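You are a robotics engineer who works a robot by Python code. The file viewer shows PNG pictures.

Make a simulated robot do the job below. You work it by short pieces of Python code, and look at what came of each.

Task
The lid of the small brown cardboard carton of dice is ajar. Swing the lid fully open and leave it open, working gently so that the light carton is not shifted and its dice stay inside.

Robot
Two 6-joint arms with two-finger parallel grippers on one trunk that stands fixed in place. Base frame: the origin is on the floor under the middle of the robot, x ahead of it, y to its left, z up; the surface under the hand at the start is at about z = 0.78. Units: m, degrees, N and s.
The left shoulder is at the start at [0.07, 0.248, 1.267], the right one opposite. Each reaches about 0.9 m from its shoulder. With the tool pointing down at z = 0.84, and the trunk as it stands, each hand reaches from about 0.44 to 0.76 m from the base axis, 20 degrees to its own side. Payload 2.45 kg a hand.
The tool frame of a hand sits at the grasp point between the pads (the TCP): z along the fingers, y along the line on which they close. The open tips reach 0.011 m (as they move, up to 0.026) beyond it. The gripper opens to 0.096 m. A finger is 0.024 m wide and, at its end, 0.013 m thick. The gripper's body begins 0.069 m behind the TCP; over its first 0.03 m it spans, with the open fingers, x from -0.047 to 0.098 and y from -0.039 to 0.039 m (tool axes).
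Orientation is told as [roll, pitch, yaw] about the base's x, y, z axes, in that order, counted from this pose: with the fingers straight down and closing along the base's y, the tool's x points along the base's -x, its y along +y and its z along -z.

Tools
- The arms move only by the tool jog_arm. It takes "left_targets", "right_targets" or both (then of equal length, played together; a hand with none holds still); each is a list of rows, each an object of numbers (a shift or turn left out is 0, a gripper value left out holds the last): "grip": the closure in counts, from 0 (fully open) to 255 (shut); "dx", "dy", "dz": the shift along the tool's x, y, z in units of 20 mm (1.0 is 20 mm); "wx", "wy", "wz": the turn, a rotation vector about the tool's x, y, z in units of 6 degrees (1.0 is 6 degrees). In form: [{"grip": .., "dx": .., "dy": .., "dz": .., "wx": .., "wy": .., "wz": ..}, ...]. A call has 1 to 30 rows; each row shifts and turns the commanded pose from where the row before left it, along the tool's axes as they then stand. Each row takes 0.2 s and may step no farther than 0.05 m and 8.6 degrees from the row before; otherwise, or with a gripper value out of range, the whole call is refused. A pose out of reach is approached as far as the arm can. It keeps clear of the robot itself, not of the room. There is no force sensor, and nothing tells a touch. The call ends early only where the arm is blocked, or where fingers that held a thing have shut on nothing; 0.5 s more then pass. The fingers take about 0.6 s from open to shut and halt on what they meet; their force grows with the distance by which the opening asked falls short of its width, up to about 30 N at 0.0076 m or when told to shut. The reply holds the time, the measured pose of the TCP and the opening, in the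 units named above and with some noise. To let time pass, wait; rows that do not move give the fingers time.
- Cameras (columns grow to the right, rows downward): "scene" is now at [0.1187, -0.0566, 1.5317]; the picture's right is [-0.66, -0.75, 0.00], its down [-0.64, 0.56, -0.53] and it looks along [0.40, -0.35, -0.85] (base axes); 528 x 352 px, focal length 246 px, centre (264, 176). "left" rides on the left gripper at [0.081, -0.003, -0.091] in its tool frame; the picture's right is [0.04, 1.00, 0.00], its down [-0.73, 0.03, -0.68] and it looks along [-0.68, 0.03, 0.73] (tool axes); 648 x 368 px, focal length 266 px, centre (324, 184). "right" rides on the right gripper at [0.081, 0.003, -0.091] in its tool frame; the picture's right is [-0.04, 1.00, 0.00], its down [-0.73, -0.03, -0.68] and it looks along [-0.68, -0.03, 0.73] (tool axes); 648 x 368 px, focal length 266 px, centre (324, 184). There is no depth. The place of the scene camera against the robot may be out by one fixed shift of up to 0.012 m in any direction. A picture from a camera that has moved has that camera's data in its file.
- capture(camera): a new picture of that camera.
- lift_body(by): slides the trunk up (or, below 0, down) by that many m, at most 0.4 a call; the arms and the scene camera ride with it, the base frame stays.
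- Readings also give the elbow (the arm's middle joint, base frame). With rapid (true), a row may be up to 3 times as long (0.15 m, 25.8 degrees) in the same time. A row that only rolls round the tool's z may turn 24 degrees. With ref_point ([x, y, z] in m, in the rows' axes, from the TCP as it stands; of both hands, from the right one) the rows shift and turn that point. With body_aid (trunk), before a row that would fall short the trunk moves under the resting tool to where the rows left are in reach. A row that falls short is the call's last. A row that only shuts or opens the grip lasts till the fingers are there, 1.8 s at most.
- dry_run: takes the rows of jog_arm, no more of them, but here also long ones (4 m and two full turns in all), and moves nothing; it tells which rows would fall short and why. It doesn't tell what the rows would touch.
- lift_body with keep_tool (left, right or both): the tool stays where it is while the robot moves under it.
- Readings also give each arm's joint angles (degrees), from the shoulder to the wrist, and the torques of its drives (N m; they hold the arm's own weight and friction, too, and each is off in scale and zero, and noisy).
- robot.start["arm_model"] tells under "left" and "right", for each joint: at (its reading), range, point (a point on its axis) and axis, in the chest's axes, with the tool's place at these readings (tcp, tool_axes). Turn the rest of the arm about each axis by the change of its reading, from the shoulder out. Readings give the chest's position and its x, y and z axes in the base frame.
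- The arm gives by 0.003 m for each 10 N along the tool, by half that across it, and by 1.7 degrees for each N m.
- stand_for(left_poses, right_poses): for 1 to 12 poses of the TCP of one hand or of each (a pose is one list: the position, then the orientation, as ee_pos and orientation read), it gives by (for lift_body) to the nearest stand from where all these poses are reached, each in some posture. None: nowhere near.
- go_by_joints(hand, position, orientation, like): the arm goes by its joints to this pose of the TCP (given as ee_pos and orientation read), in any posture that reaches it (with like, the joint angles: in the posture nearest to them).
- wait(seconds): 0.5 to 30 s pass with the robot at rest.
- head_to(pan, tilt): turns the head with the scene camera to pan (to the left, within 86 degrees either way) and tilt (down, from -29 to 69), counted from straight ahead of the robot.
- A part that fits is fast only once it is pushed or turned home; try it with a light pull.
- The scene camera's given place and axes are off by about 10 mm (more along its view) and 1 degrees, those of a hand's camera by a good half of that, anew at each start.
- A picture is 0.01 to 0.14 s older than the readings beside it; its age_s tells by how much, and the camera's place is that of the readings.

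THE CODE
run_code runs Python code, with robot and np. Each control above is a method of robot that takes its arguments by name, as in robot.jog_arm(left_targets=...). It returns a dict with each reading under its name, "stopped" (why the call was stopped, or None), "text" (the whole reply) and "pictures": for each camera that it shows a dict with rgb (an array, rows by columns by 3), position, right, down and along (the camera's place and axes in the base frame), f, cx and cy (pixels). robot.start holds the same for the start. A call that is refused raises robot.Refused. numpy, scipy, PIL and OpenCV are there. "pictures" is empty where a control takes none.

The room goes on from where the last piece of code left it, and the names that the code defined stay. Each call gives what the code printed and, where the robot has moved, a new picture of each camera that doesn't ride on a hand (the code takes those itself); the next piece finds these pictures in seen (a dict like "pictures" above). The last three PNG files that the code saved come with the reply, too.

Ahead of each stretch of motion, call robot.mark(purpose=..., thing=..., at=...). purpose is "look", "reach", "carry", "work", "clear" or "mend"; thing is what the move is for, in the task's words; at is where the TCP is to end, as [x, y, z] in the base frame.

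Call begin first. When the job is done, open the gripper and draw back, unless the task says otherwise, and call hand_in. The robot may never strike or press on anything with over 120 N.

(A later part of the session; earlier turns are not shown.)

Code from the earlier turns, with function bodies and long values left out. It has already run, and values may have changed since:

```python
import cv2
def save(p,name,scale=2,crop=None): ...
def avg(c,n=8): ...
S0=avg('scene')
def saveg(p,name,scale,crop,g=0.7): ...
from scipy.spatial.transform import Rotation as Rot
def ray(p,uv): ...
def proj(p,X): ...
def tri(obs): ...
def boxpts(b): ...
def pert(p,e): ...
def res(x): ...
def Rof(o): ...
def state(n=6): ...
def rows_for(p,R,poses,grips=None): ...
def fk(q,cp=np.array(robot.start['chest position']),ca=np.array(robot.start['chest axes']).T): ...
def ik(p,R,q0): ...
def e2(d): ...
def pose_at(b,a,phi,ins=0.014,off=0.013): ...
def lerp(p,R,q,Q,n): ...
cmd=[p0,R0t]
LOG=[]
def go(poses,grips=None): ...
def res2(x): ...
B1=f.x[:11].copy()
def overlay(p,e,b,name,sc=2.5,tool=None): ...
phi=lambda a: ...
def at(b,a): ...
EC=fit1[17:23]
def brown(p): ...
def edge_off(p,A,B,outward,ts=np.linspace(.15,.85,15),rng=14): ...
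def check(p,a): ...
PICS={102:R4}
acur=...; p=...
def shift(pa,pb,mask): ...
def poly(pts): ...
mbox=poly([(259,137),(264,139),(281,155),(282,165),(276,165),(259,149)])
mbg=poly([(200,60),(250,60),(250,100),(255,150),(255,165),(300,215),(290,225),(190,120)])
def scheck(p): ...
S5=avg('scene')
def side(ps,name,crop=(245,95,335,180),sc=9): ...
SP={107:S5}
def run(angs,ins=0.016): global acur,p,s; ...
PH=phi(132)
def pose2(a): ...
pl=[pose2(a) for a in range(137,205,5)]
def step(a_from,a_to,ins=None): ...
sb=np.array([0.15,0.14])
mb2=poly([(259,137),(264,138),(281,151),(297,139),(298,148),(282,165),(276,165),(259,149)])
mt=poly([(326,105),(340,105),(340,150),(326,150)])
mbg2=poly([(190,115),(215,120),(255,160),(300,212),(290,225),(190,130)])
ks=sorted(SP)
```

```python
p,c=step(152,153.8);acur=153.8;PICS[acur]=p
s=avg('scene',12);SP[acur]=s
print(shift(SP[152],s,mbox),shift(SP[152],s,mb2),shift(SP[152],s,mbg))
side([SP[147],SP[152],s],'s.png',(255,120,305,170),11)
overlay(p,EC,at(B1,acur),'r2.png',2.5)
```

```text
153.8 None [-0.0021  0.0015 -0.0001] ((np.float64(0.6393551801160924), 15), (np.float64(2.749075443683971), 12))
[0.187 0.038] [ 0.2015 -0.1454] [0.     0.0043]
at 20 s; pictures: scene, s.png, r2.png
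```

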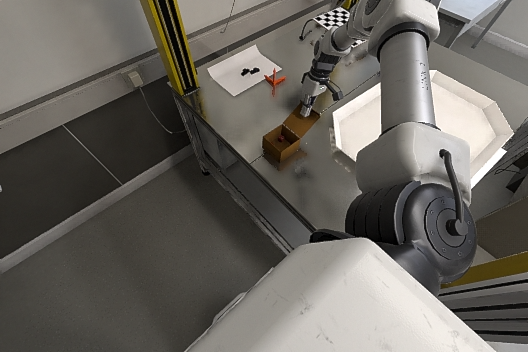

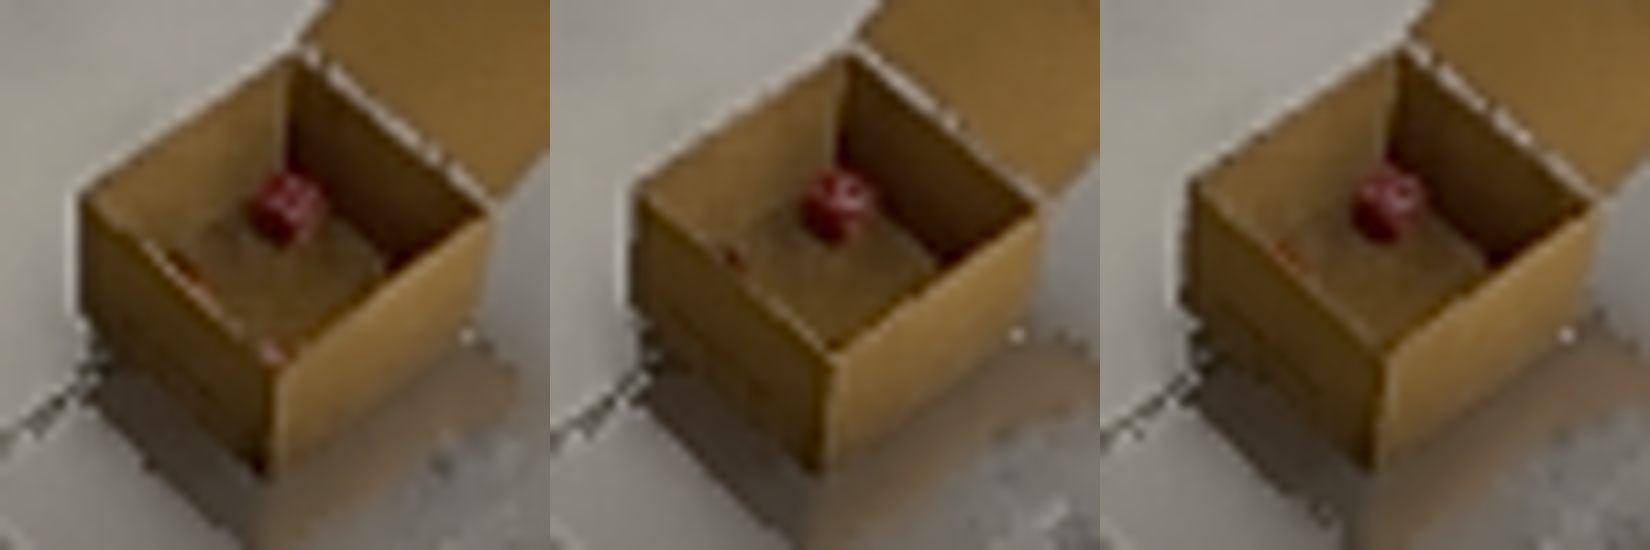

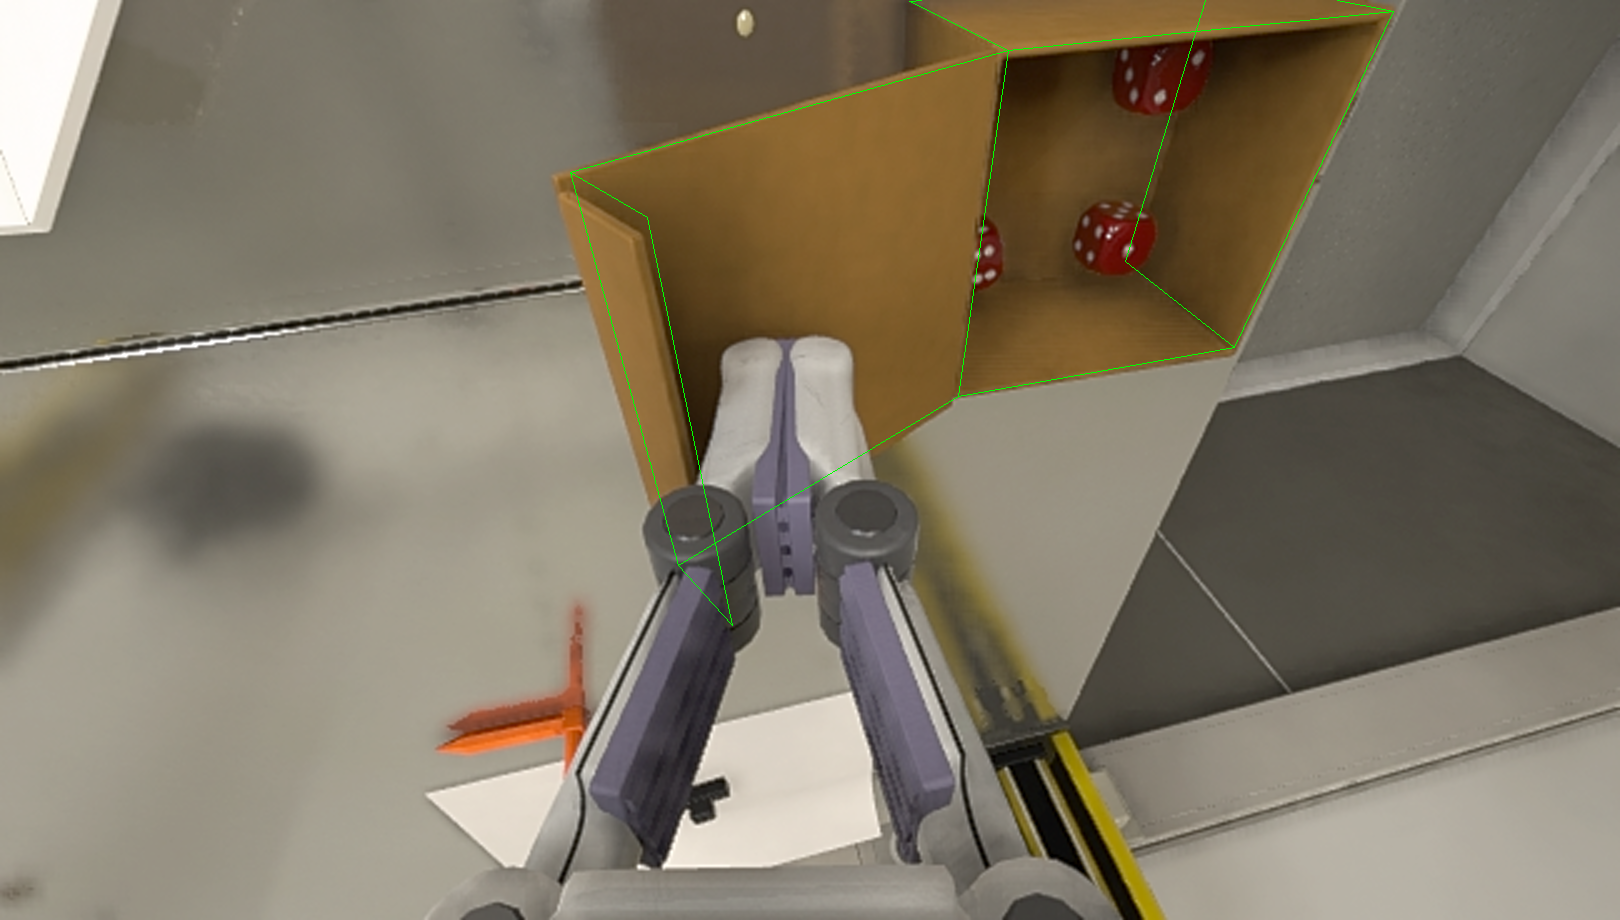

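```python
q0,Rq=cmd
ps=[(q0+e2(55)*d,Rq) for d in (0.0015,0.0035,0.006,0.009,0.014,0.021,0.029,0.035)]
robot.mark(purpose='clear',thing='lid of the carton of dice',at=[float(v) for v in ps[-1][0]])
r=go(ps)
p=avg('right',4);s=avg('scene',10)
print(scheck(s),shift(SP[147],s,mb2),check(p,150))
side([S0,s],'s.png')
overlay(p,EC,at(B1,150),'r2.png',2.5)
RA,SA=p,s
```

```text
stopped None aim [ 0.5023 -0.5974  0.9424] [12.7179  0.      0.    ]
time 22.0
right_ee_pos [0.4998, -0.5981, 0.9422]
right_orientation [12.7, -0.2, -0.2]
right_grip_width 0.0002
right_joint angles [120.6, 52.3, 0.0, 73.0, -19.9, -47.9, -31.3]
chest position [0.0052, -0.0012, 1.2672]
(array([0.3432, 0.1766]), array([-0.0391, -0.0454]), array([0.3823, 0.222 ])) [0.2237 0.0123] ((np.float64(-1.1403577336609427), 15), (np.float64(2.0825822804567764), 12))
at 22 s; pictures: scene, s.png, r2.png
```

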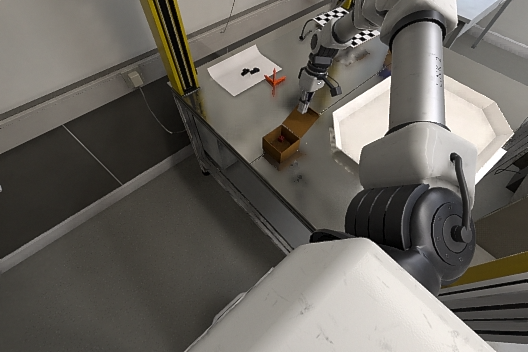

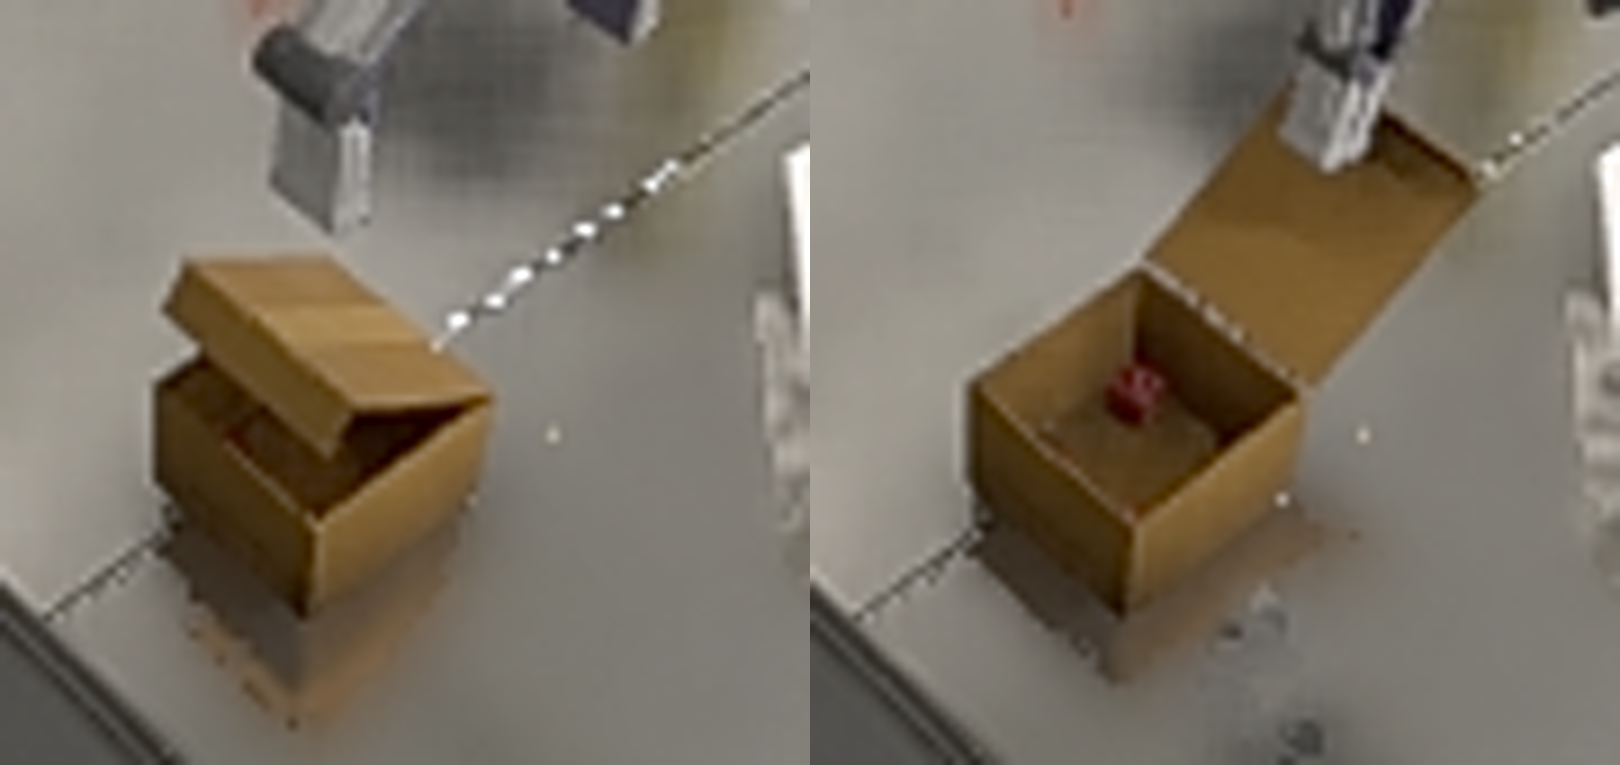

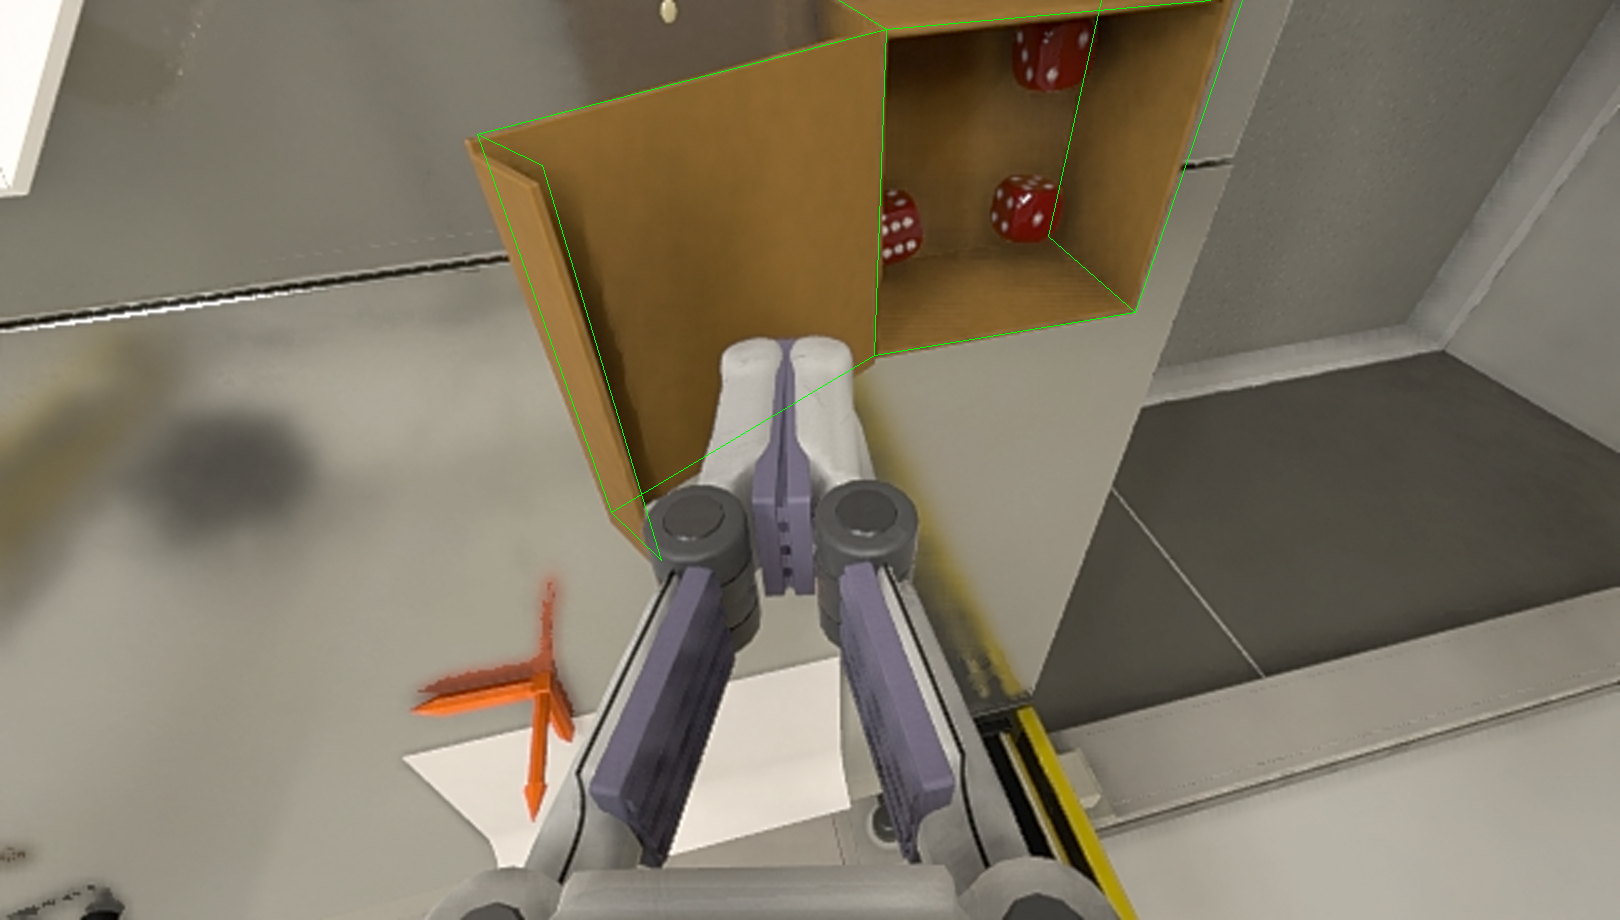

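```python
frames=[PICS[132],PICS[137],PICS[142],PICS[147],PICS[152],PICS[153.8],RA];names=[132,137,142,147,152,153.8,'rel']
def g(p): return cv2.resize(cv2.cvtColor((255*(p['rgb']/255.)**.7).astype(np.uint8),cv2.COLOR_RGB2GRAY),None,fx=2.5,fy=2.5,interpolation=cv2.INTER_CUBIC)
G=[g(p) for p in frames]
st=[(711,17),(45,212),(418,777),(430,730),(867,823),(705,775),(1452,353),(1278,685),(1182,405),(1045,712),(1137,513)]
bx=[(1186,331),(1072,222),(1110,80),(1298,18)]
ld=[(558,161),(652,211)]
def track(pt,w):
    x,y=pt;out=[]
    y0=max(0,y-w);T=G[3][y0:y+w+1,x-w:x+w+1]
    for i,im in enumerate(G):
        xa=max(0,x-170);ya=max(0,y-70);sub=im[ya:y+70,xa:x+130]
        m=cv2.matchTemplate(sub,T,cv2.TM_CCOEFF_NORMED);j,k=np.unravel_index(m.argmax(),m.shape)
        if 0<j<m.shape[0]-1 and 0<k<m.shape[1]-1:
            dx=.5*(m[j,k-1]-m[j,k+1])/(m[j,k-1]-2*m[j,k]+m[j,k+1]);dy=.5*(m[j-1,k]-m[j+1,k])/(m[j-1,k]-2*m[j,k]+m[j+1,k])
            out.append((xa+k+dx+w+.5,ya+j+dy+(y-y0)+.5,m.max()))
        else: out.append((0,0,0))
    return np.array(out)
TS=[track(p,16) for p in st];TB=[track(p,w) for p,w in zip(bx,(16,30,22,14))];TL=[track(p,14) for p in ld]
np.set_printoptions(precision=2,linewidth=220)
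for t in TS+TB+TL:print(t.ravel())
side([SP[147],SP[153.8],SA],'s.png',(255,120,305,170),11)
```

```text
[  0.     0.     0.     0.     0.     0.     0.     0.     0.   711.5   17.5    1.   737.67  21.85   0.98 744.98  23.73   0.97 779.61  29.04   0.73]
[ 19.52 188.36   0.99  32.81 193.5    0.99  41.36 201.38   0.99  45.49 212.49   1.    50.86 225.98   0.99  51.1  230.74   0.99  28.51 194.19   0.99]
[395.5  747.64   0.99 403.98 755.56   0.98 411.38 765.75   0.99 418.52 777.5    1.   425.62 789.83   0.99 427.61 794.46   0.99 404.27 757.85   0.98]
[404.14 699.55   0.97 414.15 707.7    0.97 422.28 718.27   0.98 430.5  730.5    1.   435.36 745.17   0.97 440.86 748.51   0.97 413.71 710.58   0.98]
[838.49 799.5    0.95 848.34 806.     0.96 857.94 814.49   0.98 867.49 823.49   1.   876.68 833.19   0.95 879.33 836.46   0.93 850.11 808.46   0.97]
[695.25 761.93   0.67 800.74 748.26   0.7  697.15 765.37   0.87 705.51 775.5    1.   715.86 786.43   0.83 718.47 790.26   0.81 803.83 749.9    0.7 ]
[1435.4   348.89    0.99 1440.69  350.16    0.99 1446.66  352.48    0.98 1452.49  353.5     1.   1459.75  355.81    0.99 1461.41  356.17    0.99 1443.75  350.73    0.99]
[1253.04  671.62    0.99 1261.    675.34    0.99 1269.65  680.56    1.   1278.51  685.51    1.   1287.67  691.11    0.99 1290.55  693.      0.99 1263.84  677.25    0.99]
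[1116.14  408.49    0.98 1136.7   407.72    0.99 1158.74  407.46    0.99 1182.5   405.51    1.   1209.78  403.32    0.99 1217.71  403.72    0.99 1142.44  407.81    1.  ]
[1012.01  691.21    0.88 1022.88  697.04    0.95 1033.91  704.55    0.95 1045.5   712.49    1.   1057.37  721.05    0.94 1060.69  724.32    0.95 1025.6   699.34    0.97]
[1094.51  474.11    0.98 1108.36  486.79    0.98 1122.81  500.39    0.99 1137.5   513.5     1.   1153.51  528.27    0.98 1158.17  532.83    0.98 1112.31  489.75    0.99]
[1096.46  307.25    0.99 1125.63  313.52    0.99 1155.88  321.95    0.99 1186.5   331.49    1.   1220.55  349.25    0.88    0.      0.      0.   1132.63  312.51    0.99]
[ 994.92  205.42    0.73 1020.68  209.71    0.77 1046.7   215.83    0.85 1072.5   222.5     1.   1104.9   233.87    0.83 1113.68  237.79    0.81 1025.05  207.51    0.79]
[1018.34   70.15    0.93 1048.43   72.12    0.94 1079.41   75.97    0.97 1110.5    80.49    1.   1148.62   88.49    0.94 1159.31   90.97    0.93 1051.79   68.69    0.95]
[   0.      0.      0.      0.      0.      0.   1253.32   15.54    0.98 1298.49   18.5     1.   1354.5    25.56    0.98 1371.31   27.34    0.98    0.      0.      0.  ]
[558.87 160.67   0.97 561.01 159.78   0.97 557.41 159.29   0.98 558.52 161.45   1.   558.26 170.18   0.96 553.73 177.63   0.84 467.41 140.83   0.9 ]
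[681.08 196.22   0.91 675.76 199.67   0.94 661.02 204.71   0.97 652.5  211.5    1.   642.55 224.64   0.98 637.5  235.26   0.98 534.83 185.14   0.97]
at 22 s; pictures: s.png
```

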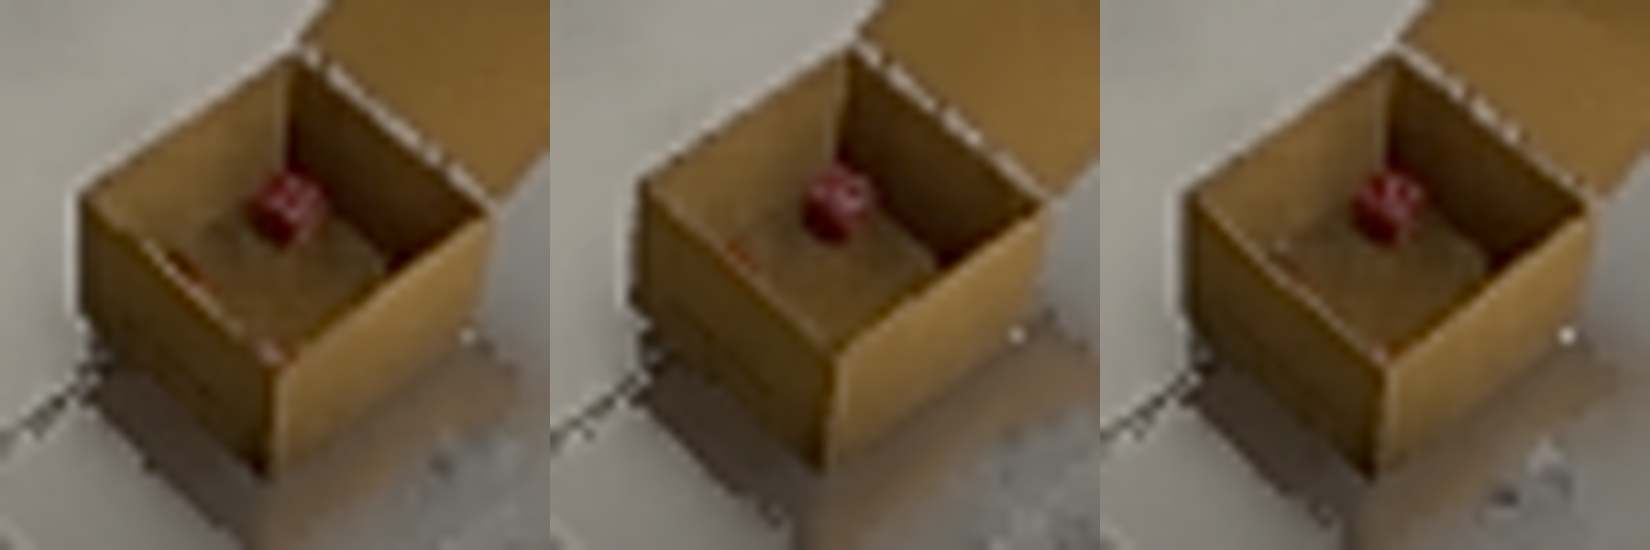

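```python
np.set_printoptions(precision=4)
tp=np.array([0.45,-0.53,1.08])
ps=lerp(cmd[0],cmd[1],tp,Rof([0,0,0]),8)
robot.mark(purpose='clear',thing='lid of the carton of dice',at=[float(v) for v in tp])
r=go(ps,[255,255,255,0,0,0,0,0])
p=avg('right',4);s=avg('scene',10)
print(scheck(s),shift(SA,s,mb2),check(p,150))
side([S0,s],'s.png')
overlay(p,EC,at(B1,150),'r2.png',2.5)
```

```text
stopped None aim [ 0.45 -0.53  1.08] [0. 0. 0.]
time 24.0
right_ee_pos [0.4467, -0.5291, 1.0793]
right_orientation [-0.1, -0.3, -0.2]
right_grip_width 0.0952
right_joint angles [158.9, 61.0, 0.0, 106.3, -68.2, -61.4, 16.5]
chest position [0.0055, -0.0019, 1.2674]
(array([0.3418, 0.1475]), array([-0.0039, -0.0101]), array([0.3457, 0.1576])) [ 0.0351 -0.128 ] ((np.float64(-2.1674078441484657), 15), (np.float64(3.3712092905078483), 12))
at 24 s; pictures: scene, s.png, r2.png
```

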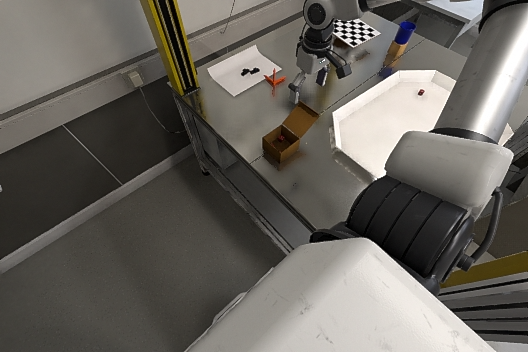

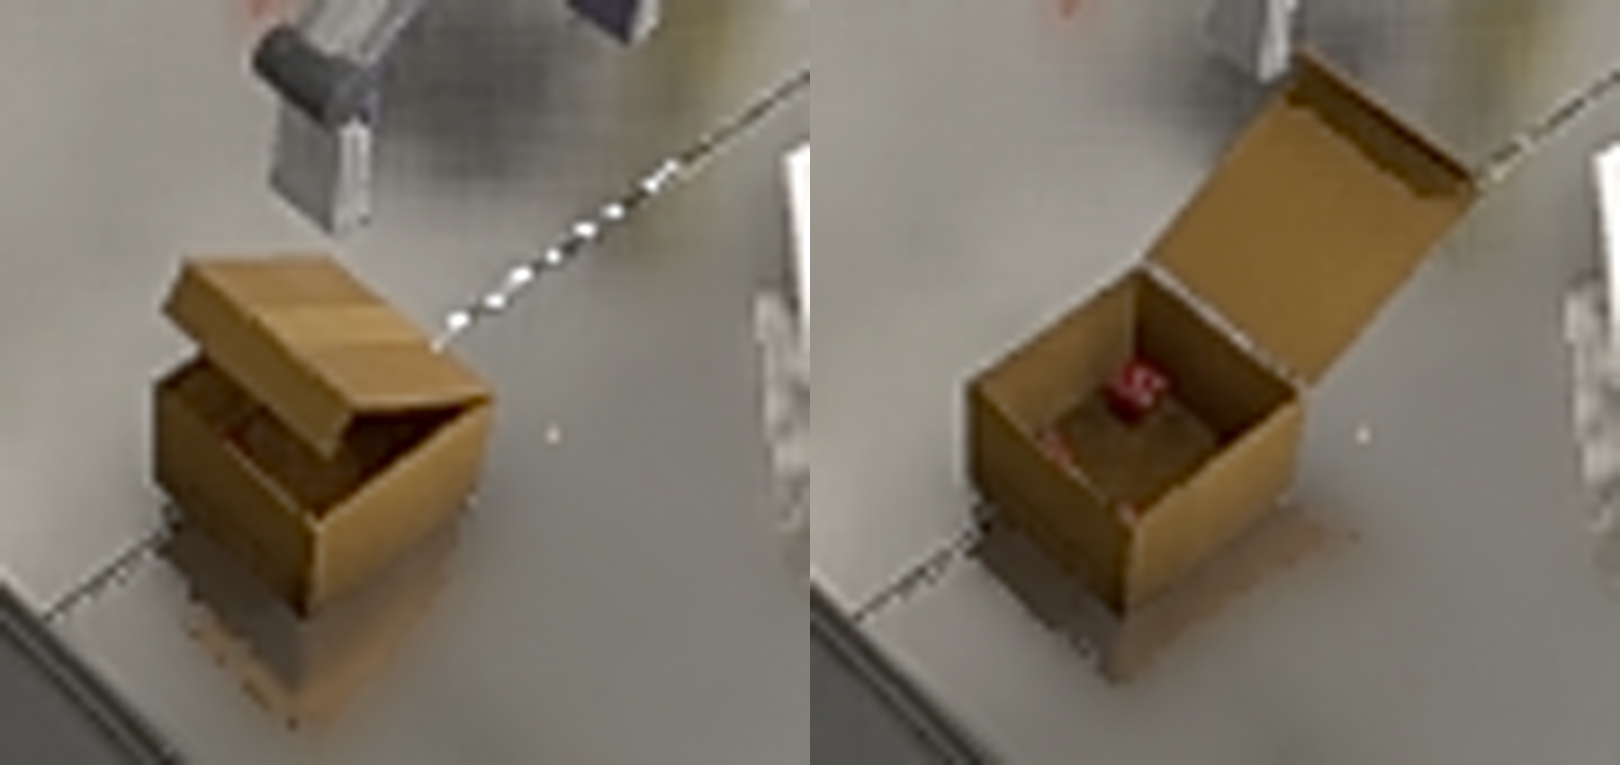

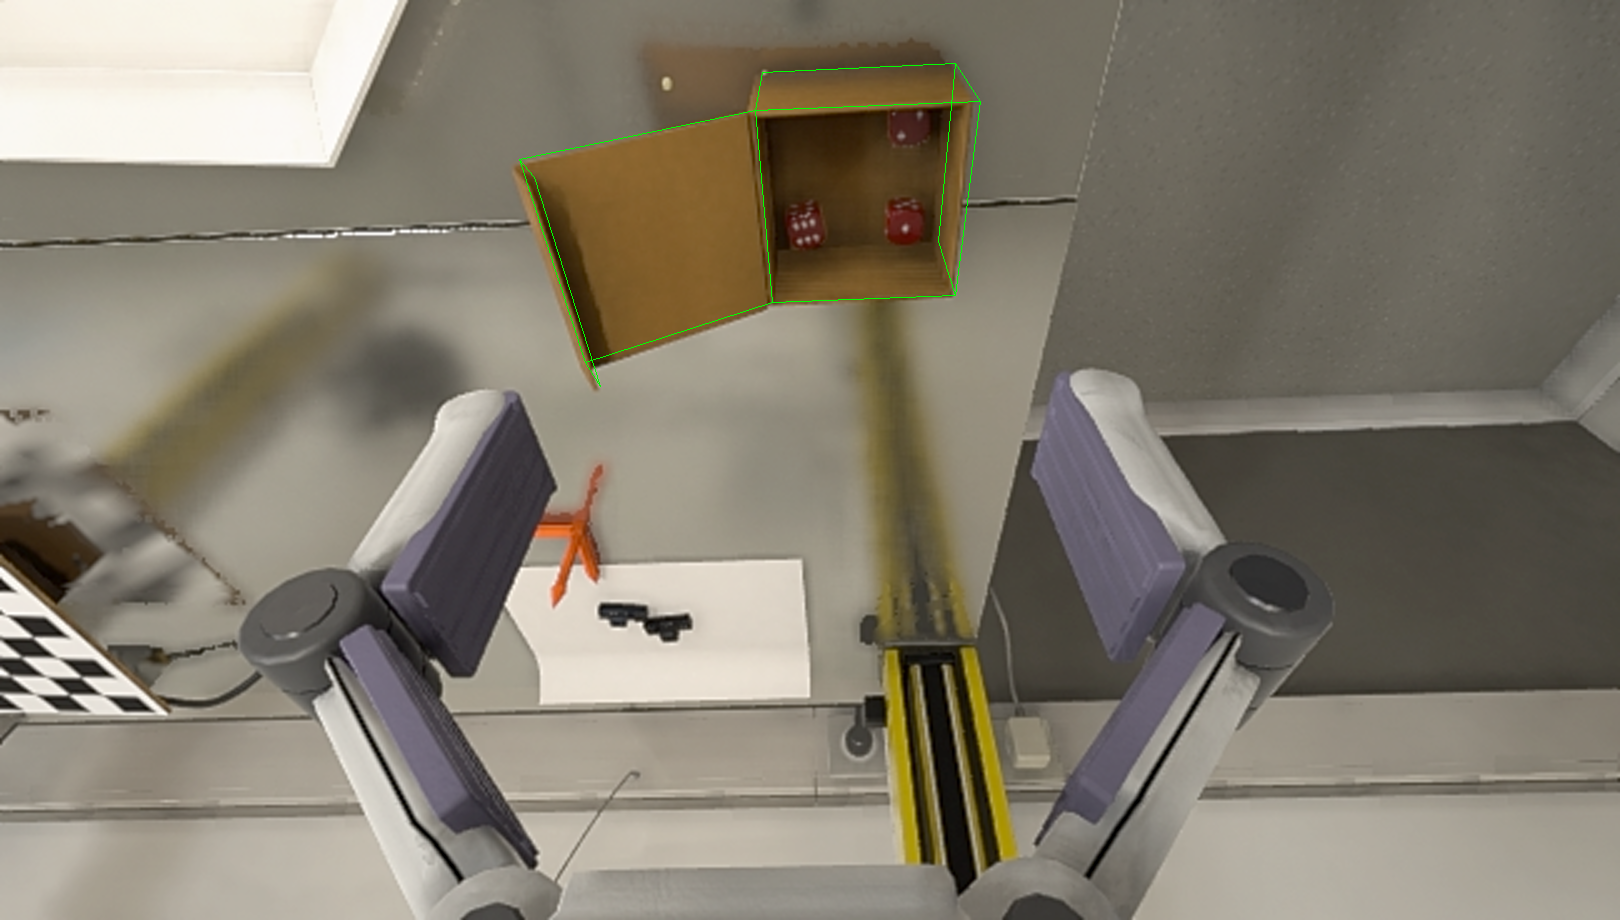

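Request:
hand_in()

```text
Handed in.
```

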